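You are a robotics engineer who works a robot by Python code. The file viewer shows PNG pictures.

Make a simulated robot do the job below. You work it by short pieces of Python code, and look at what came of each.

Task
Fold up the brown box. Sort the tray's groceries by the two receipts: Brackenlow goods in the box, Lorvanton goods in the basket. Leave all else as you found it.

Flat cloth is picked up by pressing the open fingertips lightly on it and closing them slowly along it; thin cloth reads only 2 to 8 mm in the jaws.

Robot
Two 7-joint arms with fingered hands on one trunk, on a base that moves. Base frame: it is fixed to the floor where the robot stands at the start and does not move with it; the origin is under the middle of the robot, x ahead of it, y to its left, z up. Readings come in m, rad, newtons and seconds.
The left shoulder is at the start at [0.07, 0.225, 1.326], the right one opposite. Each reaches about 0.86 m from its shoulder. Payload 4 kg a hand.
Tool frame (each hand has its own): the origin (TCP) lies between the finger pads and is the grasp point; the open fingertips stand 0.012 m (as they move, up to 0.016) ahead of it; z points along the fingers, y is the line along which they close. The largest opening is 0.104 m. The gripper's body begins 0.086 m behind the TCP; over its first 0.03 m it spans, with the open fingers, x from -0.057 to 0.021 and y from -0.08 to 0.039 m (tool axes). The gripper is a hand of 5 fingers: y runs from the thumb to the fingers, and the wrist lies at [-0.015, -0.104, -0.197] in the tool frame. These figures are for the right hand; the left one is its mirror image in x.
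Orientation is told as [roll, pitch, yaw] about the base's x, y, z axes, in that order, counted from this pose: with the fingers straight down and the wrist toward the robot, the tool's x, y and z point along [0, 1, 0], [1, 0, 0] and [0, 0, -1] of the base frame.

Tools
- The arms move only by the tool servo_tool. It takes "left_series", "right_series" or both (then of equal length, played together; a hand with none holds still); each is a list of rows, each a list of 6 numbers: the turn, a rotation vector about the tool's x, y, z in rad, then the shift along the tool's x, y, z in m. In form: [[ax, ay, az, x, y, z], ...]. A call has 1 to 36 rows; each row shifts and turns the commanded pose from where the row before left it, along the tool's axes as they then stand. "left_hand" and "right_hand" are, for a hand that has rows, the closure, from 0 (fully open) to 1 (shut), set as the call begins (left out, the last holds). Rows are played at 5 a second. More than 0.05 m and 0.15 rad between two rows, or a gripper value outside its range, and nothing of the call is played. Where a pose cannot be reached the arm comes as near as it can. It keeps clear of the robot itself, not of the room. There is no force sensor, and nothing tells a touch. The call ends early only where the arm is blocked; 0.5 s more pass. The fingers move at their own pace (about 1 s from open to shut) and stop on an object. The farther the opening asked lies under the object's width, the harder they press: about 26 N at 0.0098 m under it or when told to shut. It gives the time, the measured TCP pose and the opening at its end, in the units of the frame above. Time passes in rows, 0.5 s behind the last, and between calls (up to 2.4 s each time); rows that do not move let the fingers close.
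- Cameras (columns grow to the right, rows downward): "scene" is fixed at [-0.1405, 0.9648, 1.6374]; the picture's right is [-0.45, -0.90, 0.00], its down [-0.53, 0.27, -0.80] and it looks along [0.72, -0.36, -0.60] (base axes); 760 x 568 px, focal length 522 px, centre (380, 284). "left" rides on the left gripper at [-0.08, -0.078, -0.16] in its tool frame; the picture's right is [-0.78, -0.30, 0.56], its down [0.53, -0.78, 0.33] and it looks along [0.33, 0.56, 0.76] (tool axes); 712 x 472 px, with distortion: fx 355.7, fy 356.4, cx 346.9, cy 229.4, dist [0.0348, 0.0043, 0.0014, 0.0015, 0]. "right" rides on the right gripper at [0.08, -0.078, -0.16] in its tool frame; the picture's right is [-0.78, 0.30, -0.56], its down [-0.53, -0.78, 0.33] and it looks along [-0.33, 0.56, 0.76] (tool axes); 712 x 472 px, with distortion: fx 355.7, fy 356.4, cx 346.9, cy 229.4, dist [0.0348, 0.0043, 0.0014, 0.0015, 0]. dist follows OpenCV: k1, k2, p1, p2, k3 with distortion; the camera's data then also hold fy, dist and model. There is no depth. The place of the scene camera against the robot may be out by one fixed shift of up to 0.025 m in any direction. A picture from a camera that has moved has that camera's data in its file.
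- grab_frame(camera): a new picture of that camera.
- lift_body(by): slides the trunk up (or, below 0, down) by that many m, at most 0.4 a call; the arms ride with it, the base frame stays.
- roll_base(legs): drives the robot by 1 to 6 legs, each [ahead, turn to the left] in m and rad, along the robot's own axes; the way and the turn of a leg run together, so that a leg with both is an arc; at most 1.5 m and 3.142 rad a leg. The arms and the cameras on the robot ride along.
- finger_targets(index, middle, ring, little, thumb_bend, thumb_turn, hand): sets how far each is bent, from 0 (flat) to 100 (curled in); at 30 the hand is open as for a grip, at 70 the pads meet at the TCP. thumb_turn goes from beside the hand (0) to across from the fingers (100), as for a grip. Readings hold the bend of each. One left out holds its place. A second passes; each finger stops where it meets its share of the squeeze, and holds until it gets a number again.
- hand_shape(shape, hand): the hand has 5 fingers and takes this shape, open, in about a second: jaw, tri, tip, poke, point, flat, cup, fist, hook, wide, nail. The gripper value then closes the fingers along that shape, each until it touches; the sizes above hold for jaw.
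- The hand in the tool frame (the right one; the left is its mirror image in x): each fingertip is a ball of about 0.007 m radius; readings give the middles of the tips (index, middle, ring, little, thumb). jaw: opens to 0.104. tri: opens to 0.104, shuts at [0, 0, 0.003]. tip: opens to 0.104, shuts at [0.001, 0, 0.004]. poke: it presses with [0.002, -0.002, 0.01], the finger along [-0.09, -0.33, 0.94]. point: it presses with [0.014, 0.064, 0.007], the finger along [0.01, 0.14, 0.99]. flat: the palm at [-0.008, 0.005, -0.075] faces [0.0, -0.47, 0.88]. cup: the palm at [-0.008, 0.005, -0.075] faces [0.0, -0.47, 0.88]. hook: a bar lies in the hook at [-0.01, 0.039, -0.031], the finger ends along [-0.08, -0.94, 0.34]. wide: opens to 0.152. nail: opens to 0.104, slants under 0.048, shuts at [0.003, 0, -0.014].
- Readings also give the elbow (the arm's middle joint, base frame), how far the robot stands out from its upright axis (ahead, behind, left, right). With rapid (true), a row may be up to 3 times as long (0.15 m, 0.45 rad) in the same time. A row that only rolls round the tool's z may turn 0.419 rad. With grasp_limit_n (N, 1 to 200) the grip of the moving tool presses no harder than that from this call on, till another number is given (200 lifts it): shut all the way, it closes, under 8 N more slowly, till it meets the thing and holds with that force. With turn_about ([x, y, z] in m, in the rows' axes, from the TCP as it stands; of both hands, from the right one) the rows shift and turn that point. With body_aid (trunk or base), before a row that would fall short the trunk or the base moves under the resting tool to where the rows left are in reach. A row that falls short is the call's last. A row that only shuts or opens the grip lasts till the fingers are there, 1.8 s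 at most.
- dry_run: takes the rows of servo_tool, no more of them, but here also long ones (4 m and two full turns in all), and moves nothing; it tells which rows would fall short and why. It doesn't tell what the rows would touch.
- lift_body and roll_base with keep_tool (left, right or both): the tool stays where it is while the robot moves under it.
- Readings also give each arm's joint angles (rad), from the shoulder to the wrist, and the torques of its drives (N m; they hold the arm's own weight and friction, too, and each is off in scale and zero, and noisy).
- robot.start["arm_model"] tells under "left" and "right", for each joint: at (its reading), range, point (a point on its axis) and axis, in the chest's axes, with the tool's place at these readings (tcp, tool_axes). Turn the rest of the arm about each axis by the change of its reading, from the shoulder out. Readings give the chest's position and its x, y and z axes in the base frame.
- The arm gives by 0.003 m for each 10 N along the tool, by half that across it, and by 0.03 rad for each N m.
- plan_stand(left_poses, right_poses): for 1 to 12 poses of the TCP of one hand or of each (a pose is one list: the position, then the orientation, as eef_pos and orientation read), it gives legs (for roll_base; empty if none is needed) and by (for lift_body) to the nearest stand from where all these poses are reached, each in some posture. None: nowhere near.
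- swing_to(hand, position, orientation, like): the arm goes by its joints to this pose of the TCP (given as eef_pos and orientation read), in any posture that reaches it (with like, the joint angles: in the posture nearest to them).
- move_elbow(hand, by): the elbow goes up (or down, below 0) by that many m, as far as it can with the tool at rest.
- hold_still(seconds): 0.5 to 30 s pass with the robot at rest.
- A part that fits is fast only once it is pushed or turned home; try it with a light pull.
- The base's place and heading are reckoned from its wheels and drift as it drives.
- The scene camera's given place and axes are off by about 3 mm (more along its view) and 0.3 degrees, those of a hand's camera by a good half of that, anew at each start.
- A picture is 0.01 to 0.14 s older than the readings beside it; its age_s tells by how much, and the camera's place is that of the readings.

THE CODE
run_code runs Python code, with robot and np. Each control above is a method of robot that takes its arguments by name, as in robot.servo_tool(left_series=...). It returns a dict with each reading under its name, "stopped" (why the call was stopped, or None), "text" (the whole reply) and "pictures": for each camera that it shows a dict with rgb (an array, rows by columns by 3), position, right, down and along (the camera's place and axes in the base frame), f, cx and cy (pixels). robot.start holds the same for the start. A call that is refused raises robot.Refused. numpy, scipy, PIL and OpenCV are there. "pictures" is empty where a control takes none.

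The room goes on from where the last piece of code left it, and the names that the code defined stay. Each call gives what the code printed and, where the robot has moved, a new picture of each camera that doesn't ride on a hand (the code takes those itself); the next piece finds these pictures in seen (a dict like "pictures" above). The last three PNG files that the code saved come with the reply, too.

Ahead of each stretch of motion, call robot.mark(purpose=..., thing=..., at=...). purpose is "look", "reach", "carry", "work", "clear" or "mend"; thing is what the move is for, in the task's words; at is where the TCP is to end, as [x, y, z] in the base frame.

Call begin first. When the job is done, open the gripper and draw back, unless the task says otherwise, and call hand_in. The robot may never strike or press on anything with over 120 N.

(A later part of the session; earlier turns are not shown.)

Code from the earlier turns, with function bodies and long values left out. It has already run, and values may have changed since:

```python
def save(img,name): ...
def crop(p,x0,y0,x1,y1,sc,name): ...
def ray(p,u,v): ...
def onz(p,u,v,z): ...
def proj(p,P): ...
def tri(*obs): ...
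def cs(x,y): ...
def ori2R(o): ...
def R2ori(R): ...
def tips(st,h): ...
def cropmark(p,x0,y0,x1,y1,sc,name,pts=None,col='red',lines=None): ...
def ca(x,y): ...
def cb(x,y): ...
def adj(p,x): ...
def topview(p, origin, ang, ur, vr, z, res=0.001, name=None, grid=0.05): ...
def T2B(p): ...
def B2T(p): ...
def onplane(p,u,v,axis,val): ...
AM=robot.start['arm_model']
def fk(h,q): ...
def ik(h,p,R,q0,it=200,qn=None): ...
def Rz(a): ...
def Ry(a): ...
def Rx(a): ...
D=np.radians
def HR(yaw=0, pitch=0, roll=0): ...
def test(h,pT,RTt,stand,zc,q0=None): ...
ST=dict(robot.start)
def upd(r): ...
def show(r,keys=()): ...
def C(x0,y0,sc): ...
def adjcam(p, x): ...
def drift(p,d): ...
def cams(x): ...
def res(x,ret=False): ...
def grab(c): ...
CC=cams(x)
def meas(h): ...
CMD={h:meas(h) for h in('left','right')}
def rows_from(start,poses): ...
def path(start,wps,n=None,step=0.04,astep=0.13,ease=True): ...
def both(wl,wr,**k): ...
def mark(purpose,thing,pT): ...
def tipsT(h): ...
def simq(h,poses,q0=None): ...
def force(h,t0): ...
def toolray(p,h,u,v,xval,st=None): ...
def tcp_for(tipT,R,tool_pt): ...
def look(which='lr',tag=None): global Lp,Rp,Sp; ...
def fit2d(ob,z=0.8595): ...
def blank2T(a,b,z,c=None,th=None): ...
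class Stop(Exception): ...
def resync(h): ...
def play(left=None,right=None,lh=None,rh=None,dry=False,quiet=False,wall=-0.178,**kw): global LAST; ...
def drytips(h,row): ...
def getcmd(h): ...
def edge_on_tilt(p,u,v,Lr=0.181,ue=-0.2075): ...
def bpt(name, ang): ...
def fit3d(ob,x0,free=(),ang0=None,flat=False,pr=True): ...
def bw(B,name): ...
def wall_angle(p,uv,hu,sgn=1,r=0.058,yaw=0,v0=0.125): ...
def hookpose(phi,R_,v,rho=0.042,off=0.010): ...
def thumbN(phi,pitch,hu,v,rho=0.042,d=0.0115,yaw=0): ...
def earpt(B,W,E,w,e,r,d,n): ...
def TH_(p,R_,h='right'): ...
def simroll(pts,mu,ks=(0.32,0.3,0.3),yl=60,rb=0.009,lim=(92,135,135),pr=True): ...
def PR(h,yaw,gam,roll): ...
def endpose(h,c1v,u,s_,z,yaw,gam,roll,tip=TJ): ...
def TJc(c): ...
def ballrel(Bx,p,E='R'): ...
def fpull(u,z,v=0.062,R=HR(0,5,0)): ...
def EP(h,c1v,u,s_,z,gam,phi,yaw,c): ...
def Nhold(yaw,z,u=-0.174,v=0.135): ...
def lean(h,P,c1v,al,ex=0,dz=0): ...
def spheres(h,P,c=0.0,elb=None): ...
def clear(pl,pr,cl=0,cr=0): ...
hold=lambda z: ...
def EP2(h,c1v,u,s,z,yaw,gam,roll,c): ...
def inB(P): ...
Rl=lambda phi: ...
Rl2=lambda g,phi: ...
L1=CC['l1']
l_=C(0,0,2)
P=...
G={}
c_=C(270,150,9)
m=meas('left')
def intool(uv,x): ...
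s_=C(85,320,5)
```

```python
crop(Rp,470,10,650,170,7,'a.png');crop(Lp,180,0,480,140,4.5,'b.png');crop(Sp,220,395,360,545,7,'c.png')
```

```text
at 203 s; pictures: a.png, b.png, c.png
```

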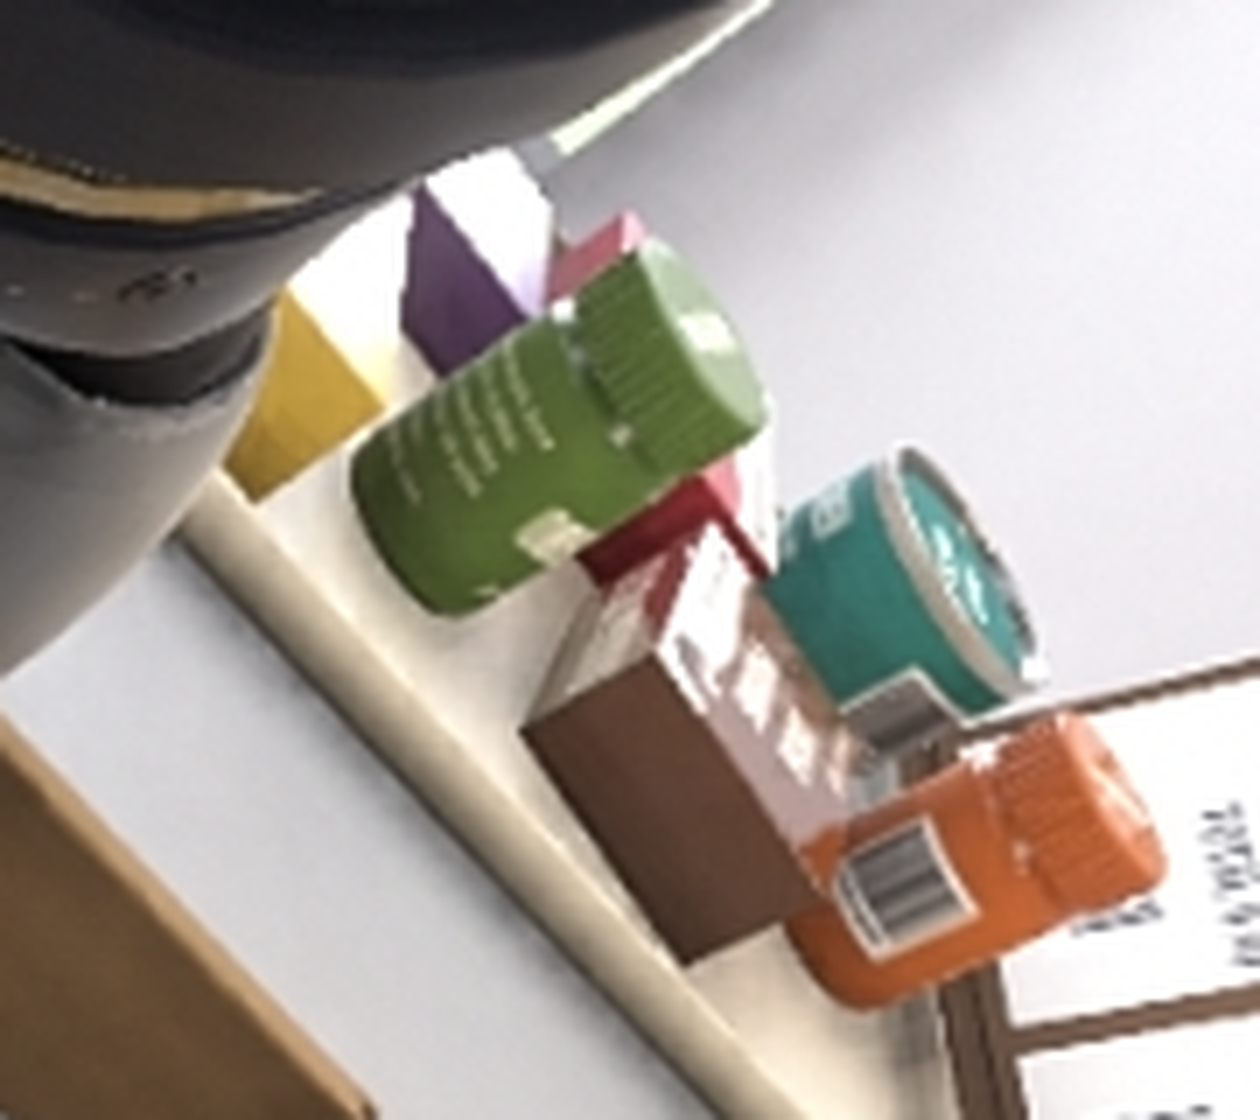

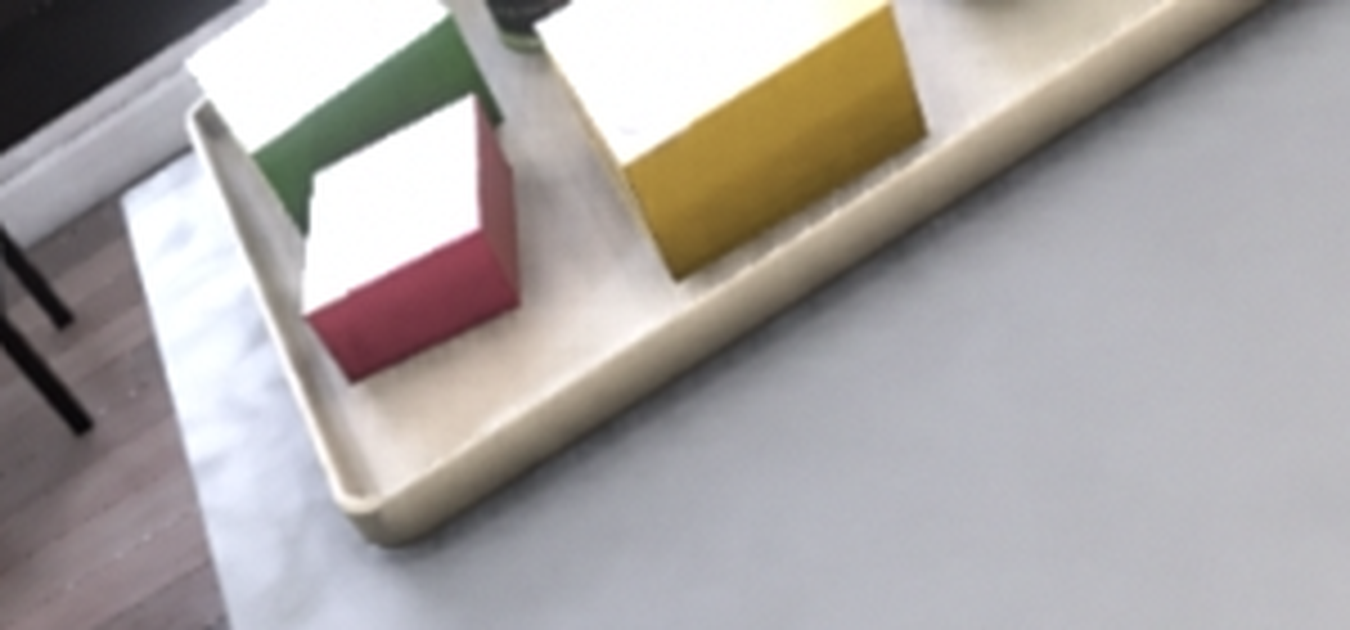

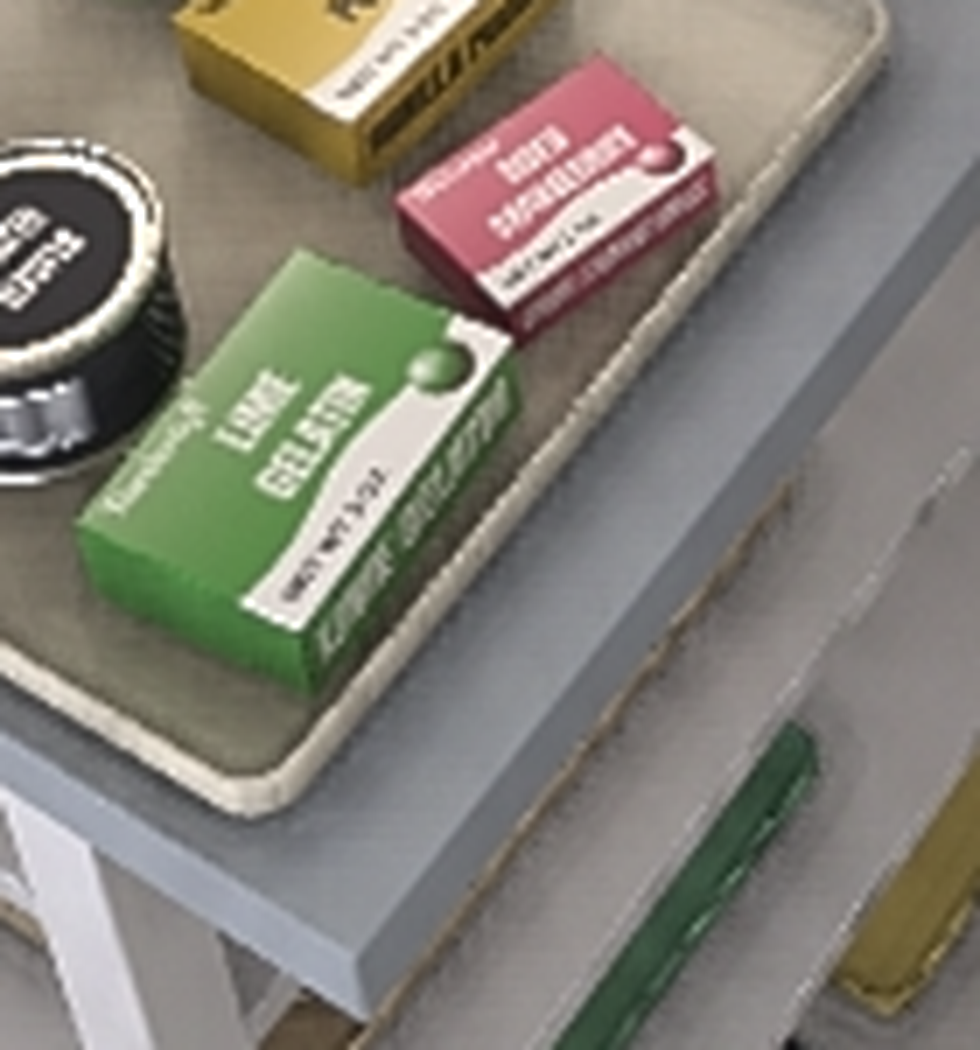

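```python
a_=C(470,10,7);b_=C(180,0,4.5);c_=C(220,395,7)
def T3(n,*o):
    X,e=tri(*[(p,*uv) for p,uv in o]);print(n,B2T(X).round(4),np.round(np.array(e)*1000,1));return B2T(X)
T3('table corner',(Lp,b_(122,203)),(Sp,c_(357,958)),(L1,l_(905,850)))
T3('cran NR top',(Lp,b_(305,317)),(Sp,c_(716,160)),(L1,l_(1330,520)))
T3('cran FR top',(Lp,b_(480,230)),(Sp,c_(603,52)),(L1,l_(1270,404)))
T3('cran FL top',(Lp,b_(474,95)),(Sp,c_(395,197)),(L1,l_(1078,456)))
T3('van NR top',(Lp,b_(625,166)),(Sp,s_(1083,317)),(L1,l_(1288,294)))
T3('van NR foot',(Lp,b_(678,282)),(Sp,s_(1087,362)),(L1,l_(1291,322)))
T3('van FR top',(Lp,b_(890,3)),(Sp,s_(957,248)),(L1,l_(1188,196)),(Rp,a_(385,407)))
T3('van FR foot',(Lp,b_(927,135)),(Rp,a_(255,502)))
T3('lime NR top',(Lp,b_(250,157)),(Sp,c_(517,338)),(L1,l_(1110,605)))
T3('lime FR top',(Lp,b_(450,13)),(Sp,c_(302,248)),(L1,l_(1004,479)))
T3('cocoa FR top',(Rp,a_(822,903)),(Sp,s_(665,126)),(L1,l_(990,49)))
T3('cherry NR top',(Rp,a_(703,475)),(Sp,s_(562,388)),(L1,l_(853,260)))
T3('oreg top',(Rp,a_(703,335)),(Sp,s_(753,232)),(L1,l_(995,170)))
T3('cinn top',(Rp,a_(1115,790)),(Sp,s_(402,120)),(L1,l_(812,50)))
T3('chiles top',(Rp,a_(962,575)),(Sp,s_(247,303)),(L1,l_(716,177)))
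def height(p,top,foot,uv_xy):
    # height of a vertical edge at known xy
    out=[]
    for uv in(top,foot):
        o,d=ray(p,*uv);o2=B2T(o);d2=B2T(o+d)-o2;t=((uv_xy-o2[:2])@d2[:2])/(d2[:2]@d2[:2]);out.append((o2+t*d2)[2])
    return np.round(out,4)
print('van',height(Lp,b_(625,166),b_(678,282),np.array([-0.0877,0.4847])),'cran',height(Lp,b_(480,230),b_(520,303),np.array([-0.1184,0.5137])),'cocoa',height(Rp,a_(822,903),a_(687,967),np.array([0.1214,0.4864])),height(Rp,a_(655,650),a_(522,733),np.array([0.063,0.504])))
print('rim',height(Lp,b_(362,510),b_(388,545),np.array([-0.168,0.459])))
```

```text
table corner [-0.2058  0.7229  0.8579] [1.8 2.3 2.9]
cran NR top [-0.161   0.5235  0.8805] [1.1 1.  1.6]
cran FR top [-0.1162  0.5104  0.8816] [0.7 1.  1.4]
cran FL top [-0.0991  0.5737  0.882 ] [0.3 0.6 0.6]
van NR top [-0.0848  0.4821  0.8886] [0.7 0.7 1. ]
van NR foot [-0.0844  0.4806  0.8626] [0.3 0.9 1.2]
van FR top [-0.0236  0.4788  0.8895] [1.  1.3 0.9 1.1]
van FR foot [-0.026   0.4727  0.8658] [1.3 1.3]
lime NR top [-0.1567  0.5971  0.8898] [1.8 2.1 3. ]
lime FR top [-0.0942  0.6025  0.8901] [0.9 1.4 1.6]
cocoa FR top [0.1229 0.4856 0.89  ] [0.9 0.4 0.7]
cherry NR top [0.0745 0.5993 0.8826] [15.1  8.9  7.5]
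oreg top [0.0255 0.5312 0.9201] [0.8 0.8 0.3]
cinn top [0.1835 0.5569 0.9222] [1.5 0.8 1. ]
chiles top [0.1727 0.644  0.9069] [0.9 0.9 1.1]
van [0.8878 0.8609] cran [0.8801 0.8616] cocoa [0.8893 0.8641] [0.8902 0.8641]
rim [0.8685 0.8587]
at 203 s; pictures: none, as the robot has not moved
```

```python
ZT=dict(lime=0.889,van=0.889,cocoa=0.889,cherry=0.889,cran=0.881,rais=0.881,olives=0.906,chiles=0.906,oreg=0.921,cinn=0.921)
SZ=dict(lime=(0.062,0.084),van=(0.062,0.084),cocoa=(0.062,0.084),cherry=(0.062,0.084),cran=(0.047,0.064),rais=(0.047,0.064),olives=0.069,chiles=0.069,oreg=0.042,cinn=0.042)
IT={}
for n,ps in P.items():
    Qs=np.array([B2T(onz(Sp,*s_(*a),ZT[n]))[:2] for a,b in ps]);Ql=np.array([B2T(onz(L1,*l_(*b),ZT[n]))[:2] for a,b in ps]);Q=(Qs+Ql)/2
    if n=='rais':
        d=Q[3]-Q[0];d/=np.linalg.norm(d);c=(Q[3]+Q[0])/2+0.0235*np.array([-d[1],d[0]])
    else: d=(Q[3]-Q[0])+(Q[2]-Q[1]);d/=np.linalg.norm(d);c=Q.mean(0)
    IT[n]=dict(c=c,yaw=np.degrees(np.arctan2(-d[0],d[1])));print(n,c.round(4),round(IT[n]['yaw'],1),(Qs-Ql).mean(0).round(4),np.linalg.norm(Q[0]-Q[1]).round(4),np.linalg.norm(Q[0]-Q[3]).round(4))
for n,a,b in[('olives',(692,558),(862,440)),('chiles',(247,303),(716,177)),('cinn',(402,120),(812,50)),('oreg',(753,232),(995,170))]:
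    c=(B2T(onz(Sp,*s_(*a),ZT[n]))+B2T(onz(L1,*l_(*b),ZT[n])))[:2]/2;IT[n]=dict(c=c,yaw=0);print(n,c.round(4))
print('card top right',onplane(Sp,263,135,1,0.0),'board',onplane(Sp,129,218,1,0.45))
def chest(u,v,hd,z): return np.array([u,v,z]),Rz(D(hd))
def ikT(h,ch,Pp,q0):
    c,A=ch;q,e=ik(h,A.T@(Pp[0]-c),A.T@Pp[1],q0);pts=fk(h,q)[2];return q,e,A@pts[3]+c,A@pts[5]+c
q0=np.array(AM['right']['at'])
for hd,z in[(58,1.326),(58,1.24),(50,1.24)]:
    ch=chest(-0.525,0.194,hd,z);print('---',hd,z)
    for n,p,yw in[('lime',(-0.129,0.641,0.884),3),('lime',(-0.129,0.641,0.884),93),('van',(-0.053,0.523,0.884),88),('chiles',(0.172,0.644,0.90),60),('cherry',(0.092,0.644,0.884),-6),('cherry',(0.092,0.644,0.884),84),('cinn',(0.184,0.557,0.912),40),('box',(0.0,0.12,0.88),0),('box',(0.0,0.12,0.88),90),('box',(0.0,0.12,0.88),-60),('bask',(0.26,-0.21,0.88),0),('bask',(0.34,-0.1,0.88),10),('bask',(0.34,-0.2,0.88),-10),('bask',(0.25,-0.08,0.88),10)]:
        q=q0
        for Pp in path((ch[0]+ch[1]@np.array(AM['right']['tcp']),HR(hd)),[(np.array(p)+[0,0,0.1],HR(yw)),(np.array(p),HR(yw))],step=0.049): q,e,el,wr=ikT('right',ch,Pp,q)
        print(n,yw,round(e,4),q.round(2),el.round(2))
```

```text
lime [-0.1283  0.642 ] 3.5 [ 0.0015 -0.0029] 0.0647 0.0835
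cran [-0.1296  0.5481] -15.6 [ 0.0022 -0.0026] 0.048 0.0648
van [-0.0517  0.5222] -3.4 [ 0.0016 -0.0026] 0.0625 0.0843
cocoa [0.1083 0.5345] -17.4 [-0.0025 -0.0008] 0.0607 0.0839
cherry [0.0941 0.6437] -6.0 [-0.0029 -0.0017] 0.0608 0.0872
rais [0.0238 0.6436] -7.5 [-0.0007 -0.0011] 0.0457 0.0657
olives [-0.0489  0.6453]
chiles [0.1744 0.6438]
cinn [0.1862 0.5561]
oreg [0.0252 0.5313]
card top right [0.3777 0.     1.1176] board [0.3428 0.45   1.1027]
--- 58 1.326
lime 3 0.0 [ 0.48 -0.22 -0.35  1.21 -0.66 -1.58  1.31] [-0.28  0.31  1.05]
lime 93 0.0 [ 0.42  0.14 -0.34  1.44  0.45 -1.17 -0.3 ] [-0.18  0.24  1.03]
van 88 0.0 [ 0.17  0.32 -0.11  1.7   0.59 -1.23 -0.39] [-0.17  0.14  1.02]
chiles 60 0.0002 [ 1.03  0.24 -0.05  0.34  0.39 -0.76 -0.36] [-0.08  0.33  1.18]
cherry -6 0.0 [ 0.93 -0.02 -0.12  0.51 -0.55 -1.23  1.34] [-0.16  0.37  1.14]
cherry 84 0.0 [ 0.81  0.24 -0.1   0.7   0.64 -0.99 -0.71] [-0.1   0.3   1.12]
cinn 40 0.0 [ 0.65  0.31  0.04  1.02  0.14 -1.06  0.14] [-0.1   0.26  1.09]
box 0 0.0 [-0.69  0.06  0.66  2.24  0.09 -1.13  0.61] [-0.37 -0.05  1.06]
box 90 0.0 [-0.83  0.5   0.79  1.86  1.46 -1.17 -1.2 ] [-0.26 -0.13  1.13]
box -60 0.0 [-0.17 -0.17  0.72  2.13 -0.64 -1.68  1.19] [-0.35  0.12  1.  ]
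bask 0 0.0 [-0.51  0.93  1.15  0.52  1.24 -0.78 -0.65] [-0.11 -0.08  1.16]
bask 10 0.0086 [ 0.19  1.16  0.1   0.05  1.81 -0.71 -0.96] [-0.02  0.01  1.2 ]
bask -10 0.0425 [-0.02  1.17  0.01  0.05  1.96 -0.6  -0.6 ] [-0.03 -0.01  1.2 ]
bask 10 0.0 [-0.42  0.69  1.12  1.09  0.89 -0.94 -0.38] [-0.16 -0.06  1.1 ]
--- 58 1.24
lime 3 0.0 [ 0.54 -0.24 -0.35  1.4  -0.67 -1.78  1.16] [-0.28  0.33  0.98]
lime 93 0.0 [ 0.48  0.1  -0.27  1.61  0.42 -1.42 -0.28] [-0.18  0.26  0.96]
van 88 0.0 [ 0.26  0.27 -0.01  1.87  0.56 -1.51 -0.36] [-0.17  0.17  0.94]
chiles 60 0.0 [ 0.96  0.26 -0.02  0.73  0.31 -1.08 -0.25] [-0.08  0.32  1.07]
cherry -6 0.0 [ 0.9  -0.01 -0.09  0.83 -0.53 -1.48  1.17] [-0.16  0.37  1.05]
cherry 84 0.0 [ 0.82  0.26 -0.06  0.96  0.57 -1.23 -0.58] [-0.1   0.3   1.04]
cinn 40 0.0 [ 0.71  0.31  0.09  1.2   0.12 -1.3   0.11] [-0.09  0.27  1.02]
box 0 0.0 [-0.47 -0.04  0.91  2.46  0.18 -1.48  0.31] [-0.37  0.01  0.94]
box 90 0.0 [-0.6   0.37  1.08  2.03  1.34 -1.65 -1.08] [-0.27 -0.07  0.99]
box -60 0.0 [ 0.15 -0.3   0.93  2.32 -0.86 -1.7   0.75] [-0.33  0.23  0.93]
bask 0 0.0 [-0.6   0.88  1.41  0.85  0.99 -1.02 -0.44] [-0.13 -0.1   1.08]
bask 10 0.0 [-0.12  1.04  1.15  0.63  0.81 -1.03 -0.57] [-0.05 -0.03  1.09]
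bask -10 0.0047 [-0.15  1.27  0.86  0.12  1.13 -0.75 -0.48] [-0.03 -0.03  1.16]
bask 10 0.0 [-0.35  0.69  1.31  1.29  0.75 -1.23 -0.35] [-0.15 -0.05  1.01]
--- 50 1.24
lime 3 0.0 [ 0.6  -0.35 -0.44  1.22 -0.65 -1.72  1.21] [-0.28  0.32  1.  ]
lime 93 0.0 [ 0.57 -0.01 -0.38  1.46  0.41 -1.38 -0.31] [-0.19  0.26  0.97]
van 88 0.0 [ 0.38  0.19 -0.17  1.75  0.53 -1.49 -0.38] [-0.17  0.17  0.95]
chiles 60 0.0002 [ 1.25  0.09 -0.1   0.21  0.32 -0.83 -0.33] [-0.08  0.33  1.15]
cherry -6 0.0 [ 1.09 -0.16 -0.18  0.45 -0.53 -1.33  1.28] [-0.16  0.37  1.11]
cherry 84 0.0 [ 0.97  0.11 -0.16  0.7   0.56 -1.13 -0.64] [-0.1   0.3   1.07]
cinn 40 0.0 [ 0.85  0.18 -0.05  1.01  0.09 -1.22  0.12] [-0.1   0.26  1.04]
box 0 0.0 [-0.35  0.01  0.7   2.43  0.07 -1.53  0.3 ] [-0.36  0.02  0.93]
box 90 0.0 [-0.41  0.43  0.89  2.03  1.25 -1.7  -1.04] [-0.26 -0.08  0.97]
box -60 0.0 [ 0.14 -0.31  0.7   2.26 -0.93 -1.73  0.81] [-0.34  0.21  0.93]
bask 0 0.0 [-0.24  0.89  1.24  0.93  0.75 -1.12 -0.43] [-0.13 -0.1   1.05]
bask 10 0.0 [ 0.21  1.    0.83  0.67  0.71 -1.04 -0.52] [-0.06 -0.04  1.08]
bask -10 0.0002 [ 0.35  1.18  0.76  0.25  0.63 -0.82 -0.38] [-0.04 -0.06  1.14]
bask 10 0.0 [-0.1   0.7   1.09  1.32  0.63 -1.28 -0.34] [-0.14 -0.05  1.  ]
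at 203 s; pictures: none, as the robot has not moved
```

```python
TH=dict(lime=0.027,van=0.027,cocoa=0.027,cherry=0.027,cran=0.019,rais=0.019,olives=0.044,chiles=0.044,oreg=0.059,cinn=0.059)
GD=dict(lime=0.008,van=0.008,cocoa=0.008,cherry=0.008,cran=0.004,rais=0.004,olives=0.011,chiles=0.011,oreg=0.010,cinn=0.010) # TCP under the top
def hand_sph(yt):
    S=[]
    for x,dz in((0.006,0),(-0.011,0.001),(-0.028,-0.003),(-0.043,-0.018)):
        S+=[(x,yt,0.003+dz,0.0075),(x,yt+0.004,0.008+dz,0.004),(x,0.8*yt+0.014,-0.014+dz*0.8,0.009),(x,0.55*yt+0.029,-0.036+dz*0.5,0.0095),(x,0.4*yt+0.022,-0.055+dz*0.3,0.010),(x,0.028,-0.075,0.013)]
    S+=[(0,-yt,0.003,0.0075),(0,-yt-0.004,0.008,0.004),(0,-0.62*yt-0.023,-0.019,0.0095),(0,-0.2*yt-0.039,-0.041,0.013),(0,-0.045,-0.07,0.02),(-0.04,0,-0.09,0.018),(0.08,-0.078,-0.16,0.03),(-0.015,-0.104,-0.197,0.047)]
    return np.array(S)
def d_item(pts,n,c,yaw,z0):
    q=pts-[c[0],c[1],z0];s=SZ[n];dz=q[:,2]-TH[n]
    if np.isscalar(s): dxy=np.hypot(q[:,0],q[:,1])-s/2
    else:
        ca,sa=np.cos(D(yaw)),np.sin(D(yaw));e=np.stack([np.abs(q[:,0]*ca+q[:,1]*sa)-s[0]/2,np.abs(-q[:,0]*sa+q[:,1]*ca)-s[1]/2],1)
        dxy=np.linalg.norm(np.maximum(e,0),axis=1)+np.minimum(e.max(1),0)
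    return np.hypot(np.maximum(dxy,0),np.maximum(dz,0))+np.minimum(np.maximum(dxy,dz),0)
def d_bin(pts,c,half,top,thick=0.011):
    e=np.abs(pts[:,:2]-c)-half;m=e.max(1);dxy=np.where(m<0,-m,np.where(m>thick,m-thick,-np.minimum(m,thick-m)));dz=pts[:,2]-top
    return np.hypot(np.maximum(dxy,0),np.maximum(dz,0))+np.minimum(np.maximum(dxy,dz),0)
def d_lean(pts,p0,p1,v0,v1):
    a=np.array(p0);d=np.array(p1)-a;t=np.clip(((pts[:,[0,2]]-a)@d)/(d@d),0,1);r=np.linalg.norm(pts[:,[0,2]]-a-t[:,None]*d,axis=1)
    return np.hypot(r,np.maximum(np.maximum(v0-pts[:,1],pts[:,1]-v1),0))
def width(n,mode): return SZ[n] if np.isscalar(SZ[n]) else SZ[n][mode]
def hand_pts(p,yaw,yt):
    S=hand_sph(yt);return p+S[:,:3]@HR(yaw).T,S[:,3]
def pick_clear(n,yaw,mode,left,gap=0.008,dx=0.0):
    yt=min(width(n,mode)/2+gap+0.007,0.0595);p=np.r_[IT[n]['c'],ZT[n]-GD[n]]+HR(yaw)[:,0]*dx;pts,r=hand_pts(p,yaw,yt)
    o={k:(d_item(pts,k,IT[k]['c'],IT[k]['yaw'],0.862)-r).min() for k in left if k!=n}
    o['rim']=(d_bin(pts,np.array([0.022,0.583]),np.array([0.194,0.127]),0.870,0.004)-r).min();o['board']=(d_lean(pts,(0.232,0.857),(0.343,1.10),0.45,0.72)-r).min()
    k=min(o,key=o.get);return o[k],k
def picks(order):
    left=set(IT)
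    for n in order:
        if np.isscalar(SZ[n]): opts=[(y,0) for y in(0,15,30,45,60,75,90)]
        else: opts=[(IT[n]['yaw'],0),(IT[n]['yaw']+90,1)]
        print(n,[(round(y),int(pick_clear(n,y,m_,left)[0]*1000),pick_clear(n,y,m_,left)[1]) for y,m_ in opts]);left.discard(n)
picks(['olives','van','lime','cran','chiles','cinn','rais','oreg','cherry','cocoa']);print()
picks(['van','cran','lime','chiles','cinn','olives','rais','cherry','oreg','cocoa']);print()
picks(['oreg','olives','rais','lime','van','cran','chiles','cherry','cocoa','cinn'])
```

```text
olives [(0, -5, 'lime'), (15, -5, 'lime'), (30, -3, 'lime'), (45, 4, 'lime'), (60, 5, 'rais'), (75, 13, 'rais'), (90, 15, 'rim')]
van [(-3, -7, 'oreg'), (87, 2, 'rim')]
lime [(3, 0, 'rim'), (93, -2, 'cran')]
cran [(-16, -2, 'rim'), (74, 22, 'rim')]
chiles [(0, -5, 'cherry'), (15, -5, 'cherry'), (30, 1, 'cherry'), (45, 6, 'board'), (60, 10, 'board'), (75, 13, 'cinn'), (90, 5, 'cinn')]
cinn [(0, 10, 'cocoa'), (15, 10, 'cocoa'), (30, 13, 'cocoa'), (45, 10, 'board'), (60, 12, 'board'), (75, 16, 'board'), (90, 23, 'board')]
rais [(-8, -7, 'cherry'), (82, -4, 'cherry')]
oreg [(0, 10, 'cocoa'), (15, 11, 'cocoa'), (30, 13, 'cocoa'), (45, 13, 'cocoa'), (60, 16, 'cocoa'), (75, 22, 'cocoa'), (90, 30, 'cocoa')]
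cherry [(-6, 18, 'cocoa'), (84, -3, 'cocoa')]
cocoa [(-17, 26, 'rim'), (73, 16, 'rim')]

van [(-3, -7, 'oreg'), (87, 2, 'rim')]
cran [(-16, -2, 'rim'), (74, -6, 'lime')]
lime [(3, -13, 'olives'), (93, 2, 'rim')]
chiles [(0, -5, 'cherry'), (15, -5, 'cherry'), (30, 1, 'cherry'), (45, 6, 'board'), (60, 10, 'board'), (75, 13, 'cinn'), (90, 5, 'cinn')]
cinn [(0, 10, 'cocoa'), (15, 10, 'cocoa'), (30, 13, 'cocoa'), (45, 10, 'board'), (60, 12, 'board'), (75, 16, 'board'), (90, 23, 'board')]
olives [(0, 1, 'rais'), (15, 1, 'rais'), (30, 1, 'rais'), (45, 5, 'rais'), (60, 5, 'rais'), (75, 13, 'rais'), (90, 15, 'rim')]
rais [(-8, -7, 'cherry'), (82, -4, 'cherry')]
cherry [(-6, 18, 'cocoa'), (84, -3, 'cocoa')]
oreg [(0, 10, 'cocoa'), (15, 11, 'cocoa'), (30, 13, 'cocoa'), (45, 13, 'cocoa'), (60, 16, 'cocoa'), (75, 22, 'cocoa'), (90, 30, 'cocoa')]
cocoa [(-17, 26, 'rim'), (73, 16, 'rim')]

oreg [(0, 10, 'cocoa'), (15, 11, 'cocoa'), (30, 13, 'cocoa'), (45, 13, 'cocoa'), (60, 16, 'cocoa'), (75, 22, 'cocoa'), (90, 30, 'cocoa')]
olives [(0, -5, 'lime'), (15, -5, 'lime'), (30, -3, 'lime'), (45, 4, 'lime'), (60, 5, 'rais'), (75, 13, 'rais'), (90, 15, 'rim')]
rais [(-8, -7, 'cherry'), (82, -4, 'cherry')]
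lime [(3, 0, 'rim'), (93, -2, 'cran')]
van [(-3, 5, 'cran'), (87, 2, 'rim')]
cran [(-16, -2, 'rim'), (74, 22, 'rim')]
chiles [(0, -5, 'cherry'), (15, -5, 'cherry'), (30, 1, 'cherry'), (45, 6, 'board'), (60, 10, 'board'), (75, 13, 'cinn'), (90, 5, 'cinn')]
cherry [(-6, 18, 'cocoa'), (84, -3, 'cocoa')]
cocoa [(-17, 9, 'cinn'), (73, 0, 'cinn')]
cinn [(0, 20, 'board'), (15, 16, 'board'), (30, 13, 'board'), (45, 10, 'board'), (60, 12, 'board'), (75, 16, 'board'), (90, 23, 'board')]
at 203 s; pictures: none, as the robot has not moved
```

```python
from scipy.optimize import differential_evolution, minimize
import itertools,time
def outline(n,c,yaw,z0):
    s=SZ[n]
    if np.isscalar(s): a=np.linspace(0,2*np.pi,16,endpoint=False);q=np.c_[np.cos(a),np.sin(a)]*s/2
    else: q=np.array([(x,y) for x in(-1,0,1) for y in(-1,-.5,0,.5,1) if abs(x)==1 or abs(y)==1])*np.array(s)/2;q=q@Rz(D(yaw))[:2,:2].T
    return np.c_[q+c,np.full(len(q),z0+0.005)]
BOX=dict(c=np.array([0.0,0.117]),half=np.array([0.0815,0.1095]),z0=0.8595,top=0.921,th=0.006)
BAS=dict(c=np.array([0.3025,-0.151]),half=np.array([0.093,0.123]),z0=0.860,top=0.922,th=0.006)
SH=np.array([-0.297,0.134,1.30])
def lay_clear(bin_,seq,X,det=False):
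    o=[];placed=[]
    for (n,mode,yw),x in zip(seq,X):
        c=bin_['c']+x[:2];yaw=x[2] if yw is None else yw;iy=yaw-90*mode
        p=np.r_[c,bin_['z0']+TH[n]-GD[n]];pts,r=hand_pts(p,yaw,width(n,mode)/2+0.004+0.007)
        ol=outline(n,c,iy,bin_['z0']);w=(bin_['half']-np.abs(ol[:,:2]-bin_['c'])).min()
        o.append((w,n,'item-wall'));o.append(((d_bin(pts,bin_['c'],bin_['half'],bin_['top'],bin_['th'])-r).min(),n,'hand-wall'))
        if bin_ is BAS:
            o.append(((d_lean(pts,(0.228,0.857),(0.378,1.118),0.0,0.43)-r).min()-0.015,n,'card'));o.append(((pts[:,1]-r+0.287).min()-0.012,n,'room'));o.append(((0.415-pts[:,0]-r).min()-0.012,n,'back'))
            o.append((0.634-np.linalg.norm(pts[-1]-SH),n,'reach'))
        for k,ck,yk,olk in placed:
            o.append(((d_item(pts,k,ck,yk,bin_['z0'])-r).min(),n,'hand-'+k));o.append((min(d_item(ol,k,ck,yk,bin_['z0']-0.05*0).min() if False else dxy_item(ol,k,ck,yk).min(),dxy_item(olk,n,c,iy).min()),n,k))
        placed.append((n,c,iy,ol))
    return sorted(o) if det else np.array([v[0] for v in o])
def dxy_item(pts,n,c,yaw): q=pts.copy();q[:,2]=-1;return d_item(q,n,c,yaw,0)
def solve(bin_,seq,tries=12,seed=0,yr=(-30,100)):
    rng=np.random.default_rng(seed);best=(-1,None);N=len(seq)
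    for t in range(tries):
        x0=np.r_[np.c_[rng.uniform(-1,1,(N,2))*(bin_['half']-0.035)*100,rng.uniform(*yr,N)/20].ravel(),-3]
        un=lambda x:x[:-1].reshape(N,3)*[0.01,0.01,20]
        r=minimize(lambda x:-x[-1],x0,jac=lambda x:np.r_[np.zeros(3*N),-1],constraints=dict(type='ineq',fun=lambda x:lay_clear(bin_,seq,un(x))*100-x[-1]),bounds=[(-10,10),(-13,13),(yr[0]/20,yr[1]/20)]*N+[(-10,3)],method='SLSQP',options=dict(maxiter=25,eps=1e-3))
        v=lay_clear(bin_,seq,un(r.x)).min()
        if v>best[0]: best=(v,un(r.x))
    return best
t0=time.time()
for seq in[[('van',1,0),('lime',0,0),('cran',1,0),('chiles',0,None),('cinn',0,None)],[('van',1,0),('lime',0,90),('cran',1,0),('chiles',0,None),('cinn',0,None)],[('van',1,0),('cran',0,0),('lime',1,0),('chiles',0,None),('cinn',0,None)]]:
    v,X=solve(BOX,seq,tries=6);print(seq,round(v,4));print(X.round(3).tolist(),round(time.time()-t0))
```

```text
[('van', 1, 0), ('lime', 0, 0), ('cran', 1, 0), ('chiles', 0, None), ('cinn', 0, None)] -0.0086
[[0.018, -0.04, 76.061], [-0.047, -0.076, -29.644], [0.04, 0.065, 81.463], [-0.003, 0.017, -25.634], [-0.003, 0.08, 59.427]] 18
[('van', 1, 0), ('lime', 0, 90), ('cran', 1, 0), ('chiles', 0, None), ('cinn', 0, None)] -0.0145
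[[-0.035, 0.044, 19.878], [0.004, -0.03, 99.637], [-0.007, -0.07, 97.509], [-0.031, 0.037, 59.12], [0.015, 0.015, 54.56]] 32
[('van', 1, 0), ('cran', 0, 0), ('lime', 1, 0), ('chiles', 0, None), ('cinn', 0, None)] -0.0073
[[-0.002, -0.042, 44.299], [-0.029, 0.035, 11.843], [-0.002, -0.037, 47.259], [0.021, 0.056, 12.265], [0.055, -0.018, 25.008]] 52
at 203 s; pictures: none, as the robot has not moved
```

```python
def lay_clear(bin_,seq,X,det=False):
    o=[];placed=[];pos={}
    for (n,mode,yw,on),x in zip(seq,X):
        c=bin_['c']+x[:2] if on is None else pos[on];pos[n]=c;yaw=x[2] if yw is None else yw;iy=yaw-90*mode;z0=bin_['z0']+(TH[on] if on else 0)
        p=np.r_[c,z0+TH[n]-GD[n]];pts,r=hand_pts(p,yaw,width(n,mode)/2+0.004+0.007)
        ol=outline(n,c,iy,z0);w=(bin_['half']-np.abs(ol[:,:2]-bin_['c'])).min()
        o.append((w,n,'item-wall'));o.append(((d_bin(pts,bin_['c'],bin_['half'],bin_['top'],bin_['th'])-r).min(),n,'hand-wall'))
        if bin_ is BAS:
            o.append(((d_lean(pts,(0.228,0.857),(0.378,1.118),0.0,0.43)-r).min()-0.015,n,'card'));o.append(((pts[:,1]-r+0.287).min()-0.008,n,'room'));o.append(((0.415-pts[:,0]-r).min()-0.008,n,'back'))
            o.append((0.634-np.linalg.norm(pts[-1]-SH),n,'reach'))
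        for k,ck,yk,olk,zk in placed:
            if k==on: continue
            o.append(((d_item(pts,k,ck,yk,zk)-r).min(),n,'hand-'+k));o.append((min(dxy_item(ol,k,ck,yk).min(),dxy_item(olk,n,c,iy).min()),n,k))
        placed.append((n,c,iy,ol,z0))
    return sorted(o) if det else np.array([v[0] for v in o])
def refine(bin_,seq,X0,it=900,seed=0):
    rng=np.random.default_rng(seed);X=np.array(X0,float);f=lambda X:-np.log(np.exp(-lay_clear(bin_,seq,X)/0.0012).sum())*0.0012;b=f(X)
    for i in range(it):
        sg=0.006*(1-i/it)+0.0007;Y=X.copy();k=rng.integers(len(X),size=rng.integers(1,3));Y[k]+=rng.normal(size=(len(k),3))*[sg,sg,sg*1500];v=f(Y)
        if v>b: X,b=Y,v
    print([(s[0],s[1],np.round(bin_['c']+x[:2],3).tolist(),round(x[2]) if s[2] is None else s[2]) for s,x in zip(seq,X)]);print('    ',[(round(float(v)*1000,1),a,b_) for v,a,b_ in lay_clear(bin_,seq,X,True)[:6]]);return X
t0=time.time()
sA=[('van',1,90,None),('lime',0,0,'van'),('cran',1,90,None),('chiles',0,None,None),('cinn',0,None,None)]
XA=refine(BOX,sA,[(0.017,-0.038,0),(0,0,0),(-0.052,0.04,0),(0.013,0.068,0),(-0.052,-0.045,70)])
sB=[('van',1,90,None),('lime',1,0,None),('chiles',0,None,None),('cinn',0,None,None),('cran',1,0,'lime')]
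XB=refine(BOX,sB,[(-0.047,-0.038,0),(0.01,0.074,0),(0.024,-0.03,90),(-0.056,0.045,90),(0,0,0)])
sC=[('van',1,90,None),('lime',1,0,None),('cran',0,90,None),('chiles',0,None,None),('cinn',0,None,None)]
XC=refine(BOX,sC,[(-0.047,-0.038,0),(0.01,0.074,0),(0.023,-0.055,0),(0.022,0.006,90),(-0.056,0.045,90)])
sD=[('cocoa',0,0,None),('cherry',1,0,None),('rais',1,0,None),('olives',0,None,None),('oreg',0,None,None)]
XD=refine(BAS,sD,[(-0.025,-0.06,0),(-0.015,0.02,0),(-0.03,0.09,0),(0.03,0.08,0),(0.04,-0.05,0)])
print(time.time()-t0)
```

```text
[('van', 1, [0.019, 0.083], 90), ('lime', 0, [-0.017, 0.13], 0), ('cran', 1, [-0.048, 0.125], 90), ('chiles', 0, [0.01, 0.183], 4), ('cinn', 0, [-0.041, 0.062], 121)]
     [(5.7, 'cinn', 'hand-lime'), (5.9, 'cinn', 'hand-wall'), (6.0, 'lime', 'hand-wall'), (8.2, 'cinn', 'lime'), (8.2, 'cinn', 'van'), (8.8, 'chiles', 'cran')]
[('van', 1, [-0.04, 0.079], 90), ('lime', 1, [0.009, 0.19], 0), ('chiles', 0, [0.036, 0.084], 113), ('cinn', 0, [-0.055, 0.147], 85), ('cran', 1, [0.002, 0.124], 0)]
     [(4.6, 'lime', 'hand-wall'), (4.7, 'cinn', 'lime'), (5.1, 'cinn', 'item-wall'), (5.1, 'lime', 'item-wall'), (5.7, 'van', 'hand-wall'), (5.8, 'cinn', 'van')]
[('van', 1, [-0.046, 0.086], 90), ('lime', 1, [0.01, 0.194], 0), ('cran', 0, [0.026, 0.068], 90), ('chiles', 0, [0.024, 0.127], 152), ('cinn', 0, [-0.056, 0.156], 88)]
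     [(-3.0, 'chiles', 'hand-lime'), (1.2, 'cran', 'hand-wall'), (1.3, 'chiles', 'cran'), (1.4, 'chiles', 'lime'), (1.7, 'lime', 'item-wall'), (3.0, 'chiles', 'hand-wall')]
[('cocoa', 0, [0.273, -0.214], 0), ('cherry', 1, [0.316, -0.137], 0), ('rais', 1, [0.27, -0.054], 0), ('olives', 0, [0.336, -0.068], -17), ('oreg', 0, [0.328, -0.194], -36)]
     [(-0.6, 'rais', 'hand-wall'), (-0.1, 'olives', 'rais'), (-0.1, 'olives', 'hand-wall'), (2.0, 'olives', 'hand-rais'), (2.4, 'rais', 'item-wall'), (2.5, 'rais', 'hand-cherry')]
14.338791847229004
at 203 s; pictures: none, as the robot has not moved
```

```python
for sq,X0 in[([('olives',0,None,None),('cocoa',0,0,None),('cherry',1,0,None),('rais',0,0,None),('oreg',0,None,None)],[(0.035,0.085,0),(-0.025,-0.065,0),(0.0,0.012,0),(-0.044,0.08,0),(0.04,-0.05,0)]),
 ([('olives',0,None,None),('cocoa',1,0,None),('cherry',1,0,None),('rais',0,0,None),('oreg',0,None,None)],[(0.035,0.085,0),(-0.02,-0.065,0),(-0.02,0.005,0),(-0.044,0.08,0),(0.05,0.0,0)]),
 ([('olives',0,None,None),('cocoa',0,0,None),('cherry',0,0,None),('rais',0,0,None),('oreg',0,None,None)],[(0.03,0.085,0),(-0.032,-0.065,0),(-0.032,0.02,0),(0.04,0.0,0),(-0.04,0.09,0)]),
 ([('olives',0,None,None),('cocoa',0,0,None),('cherry',1,0,None),('rais',1,0,'cherry'),('oreg',0,None,None)],[(0.0,0.085,0),(-0.025,-0.065,0),(-0.015,0.012,0),(0,0,0),(0.04,-0.05,0)]),
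 ([('oreg',0,None,None),('olives',0,None,None),('cocoa',0,0,None),('rais',1,0,None),('cherry',0,0,'cocoa')],[(0.04,0.09,0),(-0.025,0.08,0),(-0.025,-0.06,0),(-0.01,0.015,0),(0,0,0)])]:
    X=refine(BAS,sq,X0,it=1200)
```

```text
[('olives', 0, [0.341, -0.059], -16), ('cocoa', 0, [0.272, -0.218], 0), ('cherry', 1, [0.297, -0.147], 0), ('rais', 0, [0.265, -0.086], 0), ('oreg', 0, [0.325, -0.201], -34)]
     [(-6.0, 'rais', 'hand-cherry'), (-4.3, 'olives', 'hand-wall'), (-3.8, 'rais', 'hand-olives'), (-3.4, 'olives', 'item-wall'), (-3.3, 'rais', 'hand-wall'), (-2.0, 'cherry', 'cocoa')]
[('olives', 0, [0.338, -0.06], -11), ('cocoa', 1, [0.274, -0.218], 0), ('cherry', 1, [0.28, -0.156], 0), ('rais', 0, [0.267, -0.095], 0), ('oreg', 0, [0.346, -0.151], -30)]
     [(-6.0, 'rais', 'hand-cherry'), (-2.4, 'rais', 'hand-olives'), (-2.3, 'olives', 'hand-wall'), (-2.1, 'olives', 'item-wall'), (-1.8, 'rais', 'hand-wall'), (-1.2, 'rais', 'cherry')]
[('olives', 0, [0.334, -0.06], -15), ('cocoa', 0, [0.273, -0.213], 0), ('cherry', 0, [0.267, -0.124], 0), ('rais', 0, [0.337, -0.124], 0), ('oreg', 0, [0.259, -0.058], -26)]
     [(-4.1, 'rais', 'reach'), (-3.3, 'rais', 'hand-cherry'), (-3.2, 'cherry', 'hand-wall'), (-2.7, 'olives', 'item-wall'), (-2.6, 'rais', 'olives'), (0.8, 'olives', 'hand-wall')]
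[('olives', 0, [0.278, -0.066], -21), ('cocoa', 0, [0.273, -0.212], 0), ('cherry', 1, [0.312, -0.135], 0), ('rais', 1, [0.312, -0.17], 0), ('oreg', 0, [0.328, -0.192], -35)]
     [(2.8, 'cocoa', 'hand-wall'), (3.4, 'cherry', 'olives'), (3.5, 'oreg', 'reach'), (3.5, 'olives', 'item-wall'), (3.5, 'oreg', 'cocoa'), (3.8, 'cocoa', 'reach')]
[('oreg', 0, [0.338, -0.057], -14), ('olives', 0, [0.27, -0.07], -29), ('cocoa', 0, [0.276, -0.205], 0), ('rais', 1, [0.284, -0.133], 0), ('cherry', 0, [0.301, -0.138], 0)]
     [(5.2, 'cocoa', 'reach'), (5.8, 'rais', 'olives'), (5.8, 'cocoa', 'hand-wall'), (6.5, 'cherry', 'rais'), (6.5, 'rais', 'cocoa'), (6.9, 'olives', 'hand-wall')]
at 203 s; pictures: none, as the robot has not moved
```

```python
m=meas('right');wr=(np.array([-0.158,0.078,1.02]),CMD['right'][1])
pr=[(np.array([m[0][0],m[0][1],0.874]),wr[1])]+path((np.array([m[0][0],m[0][1],0.874]),wr[1]),[(np.array([-0.159,0.078,0.93]),wr[1]),wr],step=0.045)
wl=(np.array([-0.153,0.2315,0.8785]),Rl2(76,2))
pl=path(CMD['left'],[wl],n=3)
ol,orr=clear(pl,pr,cl=0.9)
mark('clear','brown box',wr[0])
play(left=pl,right=pr)
look();print(ST['stands out'],tipsT('left'))
```

```text
clear mm [12, 11, 18, 7, -14, -22] worst (0, 15) r elbow -0.174 ik 0.0
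t 205.9 stopped None
left T [-0.1514  0.2323  0.8795] rpyT [-14.    1.7  84.6] open 0.0102 jaw elbow [-0.384  0.404  1.084]
   q [0.735, 0.01, -1.18, 1.248, 0.122, -1.95, 2.52] tau [13.27, -5.79, 4.51, 4.53, -0.3, 0.19, 0.0]
right T [-0.1577  0.0769  1.0212] rpyT [ 0.1  1.4 89.9] open 0.104 jaw elbow [-0.395 -0.176  1.12 ]
   q [0.766, 0.494, -0.644, 1.578, 1.332, -1.552, -0.881] tau [14.9, 2.8, 5.59, 4.83, 0.61, 0.49, -0.02]
base [-0.6806  0.1939] 0.05 chest z 1.3255
  err left [1.6 0.8 1. ] [ 0.3 -0.   0. ]
  err right [ 0.3 -1.1  1.2] [ 0.1  0.1 -0.1]
[0.589, 0.27, 0.308, 0.451] [[-0.1419  0.2424  0.8783]
 [-0.1602  0.2425  0.8739]
 [-0.1763  0.2446  0.8736]
 [-0.1938  0.2452  0.8809]
 [-0.1498  0.2245  0.8798]]
at 206 s; pictures: scene, l.png, r.png
```

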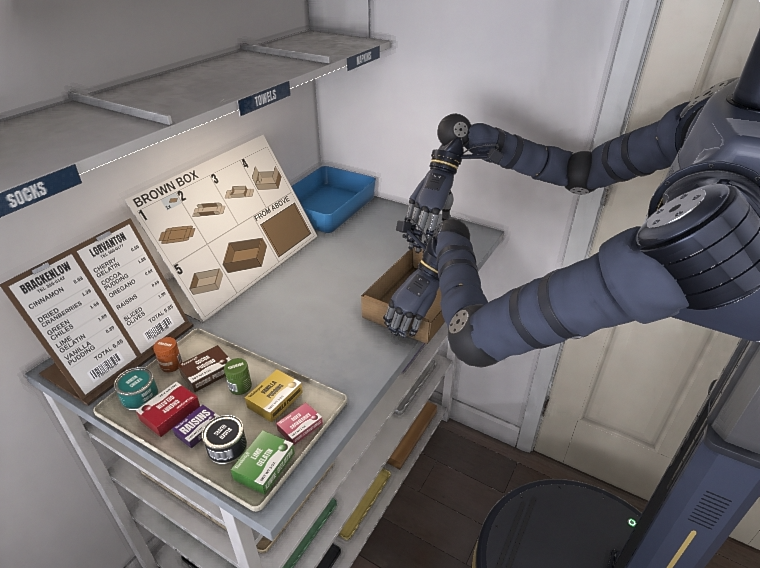

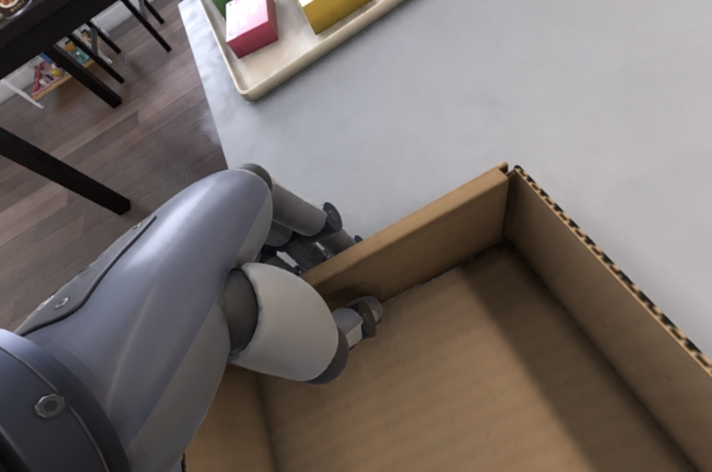

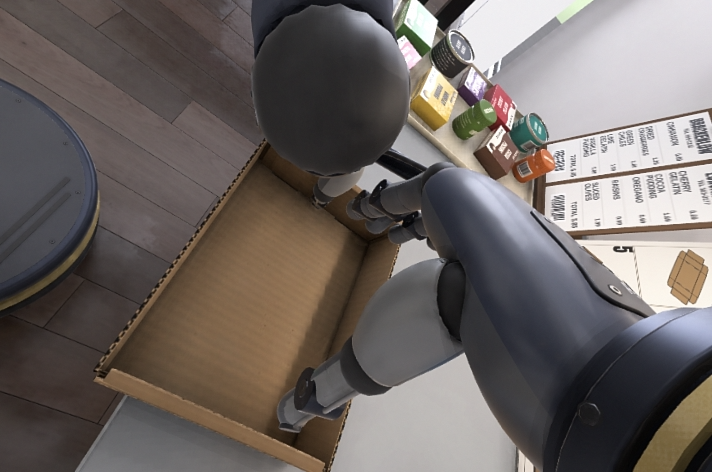

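```python
print(ST['right_bend'],np.round(ST['right_fingertips'],4).tolist());print('cam',B2T(Lp['position']),tipsT('right'))
crop(Sp,380,150,500,290,8,'c.png');crop(Rp,300,110,480,270,6,'b.png')
```

```text
[30.0, 30.0, 30.0, 30.0, 30.0, 97.0] [[0.0051, 0.0576, 0.0032], [-0.0112, 0.0593, 0.0042], [-0.027, 0.06, -0.0007], [-0.0432, 0.0564, -0.0188], [0.0006, -0.0594, 0.0028]]
cam [-0.1214  0.1575  1.0538] [[-0.1628  0.1344  1.0166]
 [-0.1465  0.1361  1.0155]
 [-0.1306  0.1369  1.0204]
 [-0.1144  0.1337  1.0385]
 [-0.1584  0.0175  1.0199]]
at 206 s; pictures: c.png, b.png
```

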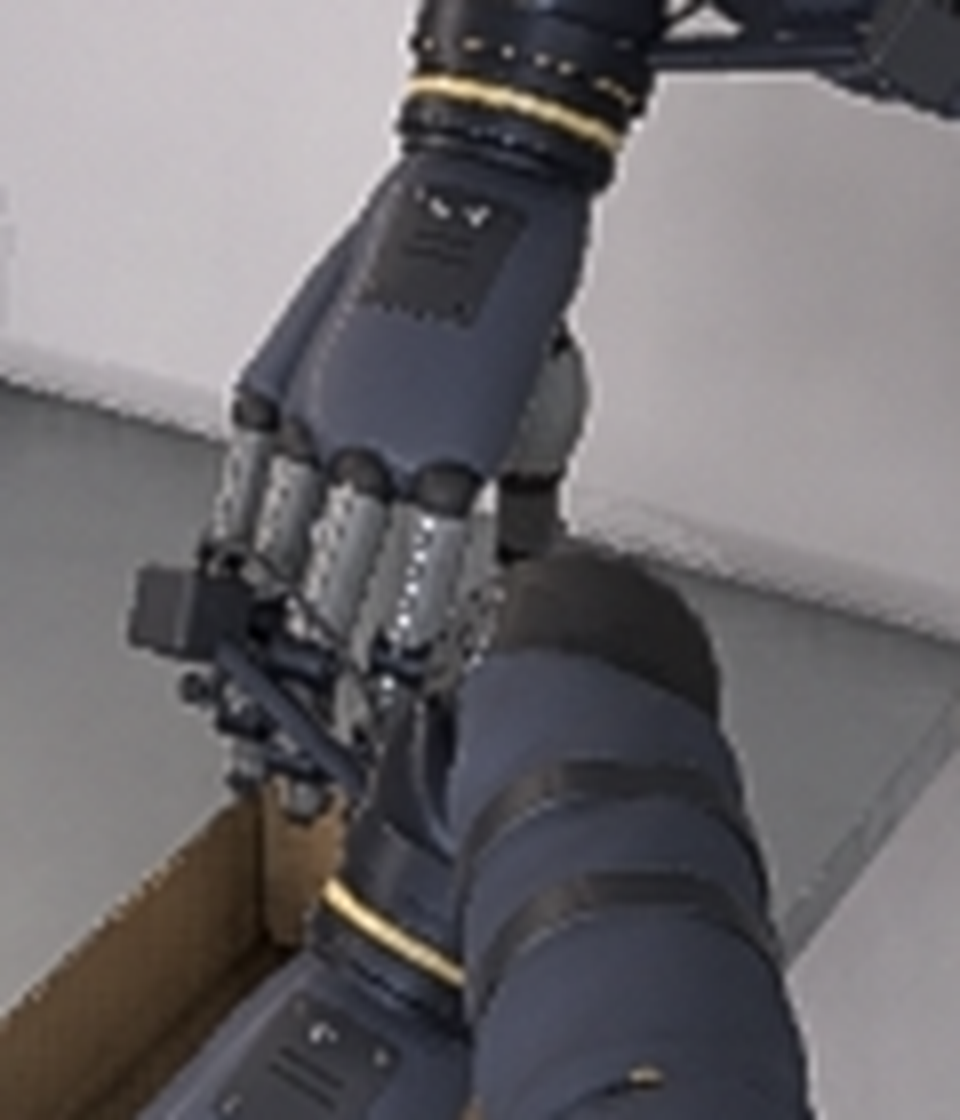

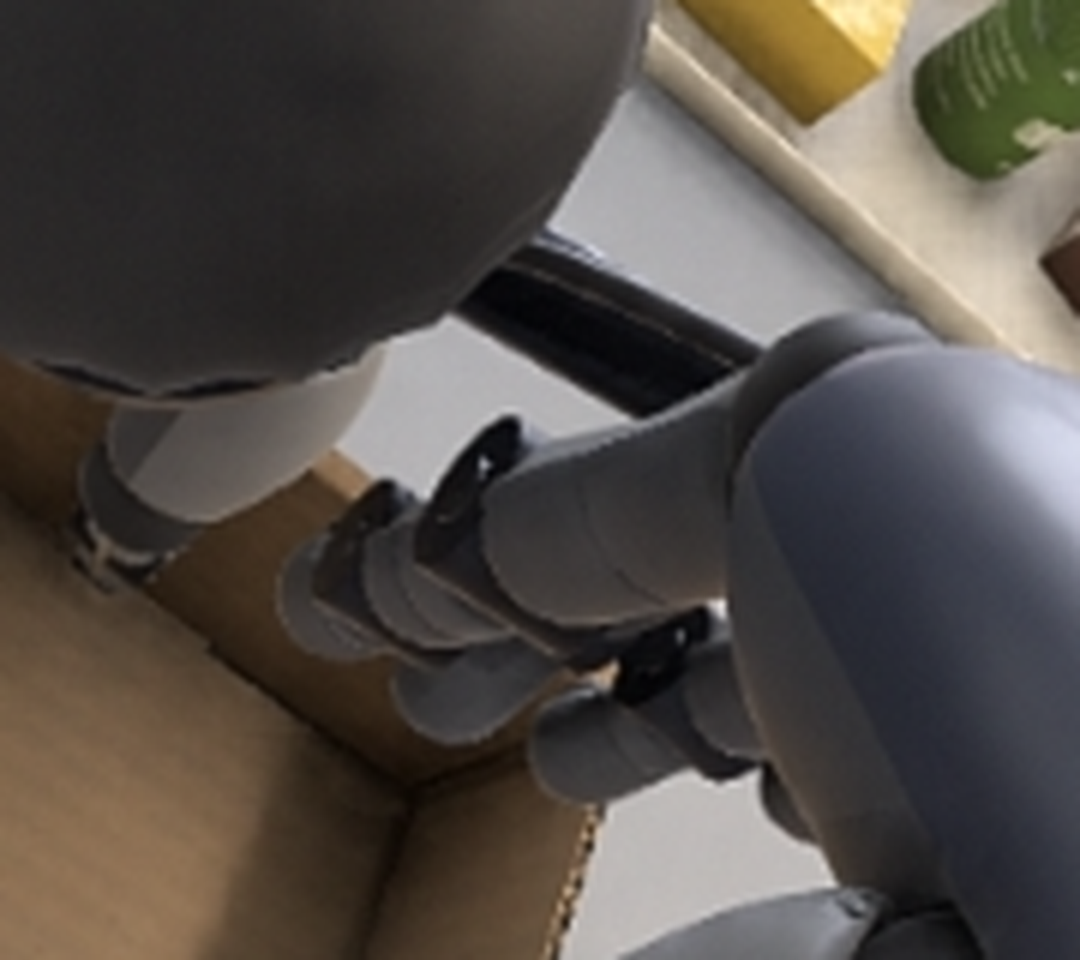

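```python
import inspect
print(meas('left')); print(meas('right'))
print(CMD)
look()
```

```text
(array([-0.1514,  0.2323,  0.8795]), array([[-0.9668,  0.0938,  0.2379],
       [ 0.0841,  0.9952, -0.0507],
       [-0.2415, -0.029 , -0.97  ]]))
(array([-0.1577,  0.0769,  1.0212]), array([[-1.    ,  0.001 , -0.001 ],
       [ 0.001 ,  0.9997, -0.025 ],
       [ 0.001 , -0.025 , -0.9997]]))
{'left': (array([-0.153 ,  0.2315,  0.8785]), array([[-0.9668,  0.0943,  0.2376],
       [ 0.0832,  0.9949, -0.0565],
       [-0.2418, -0.0349, -0.9697]])), 'right': (array([-0.158,  0.078,  1.02 ]), array([[-1.    ,  0.    , -0.    ],
       [ 0.    ,  0.9997, -0.0262],
       [ 0.    , -0.0262, -0.9997]]))}
at 206 s; pictures: l.png, r.png
```

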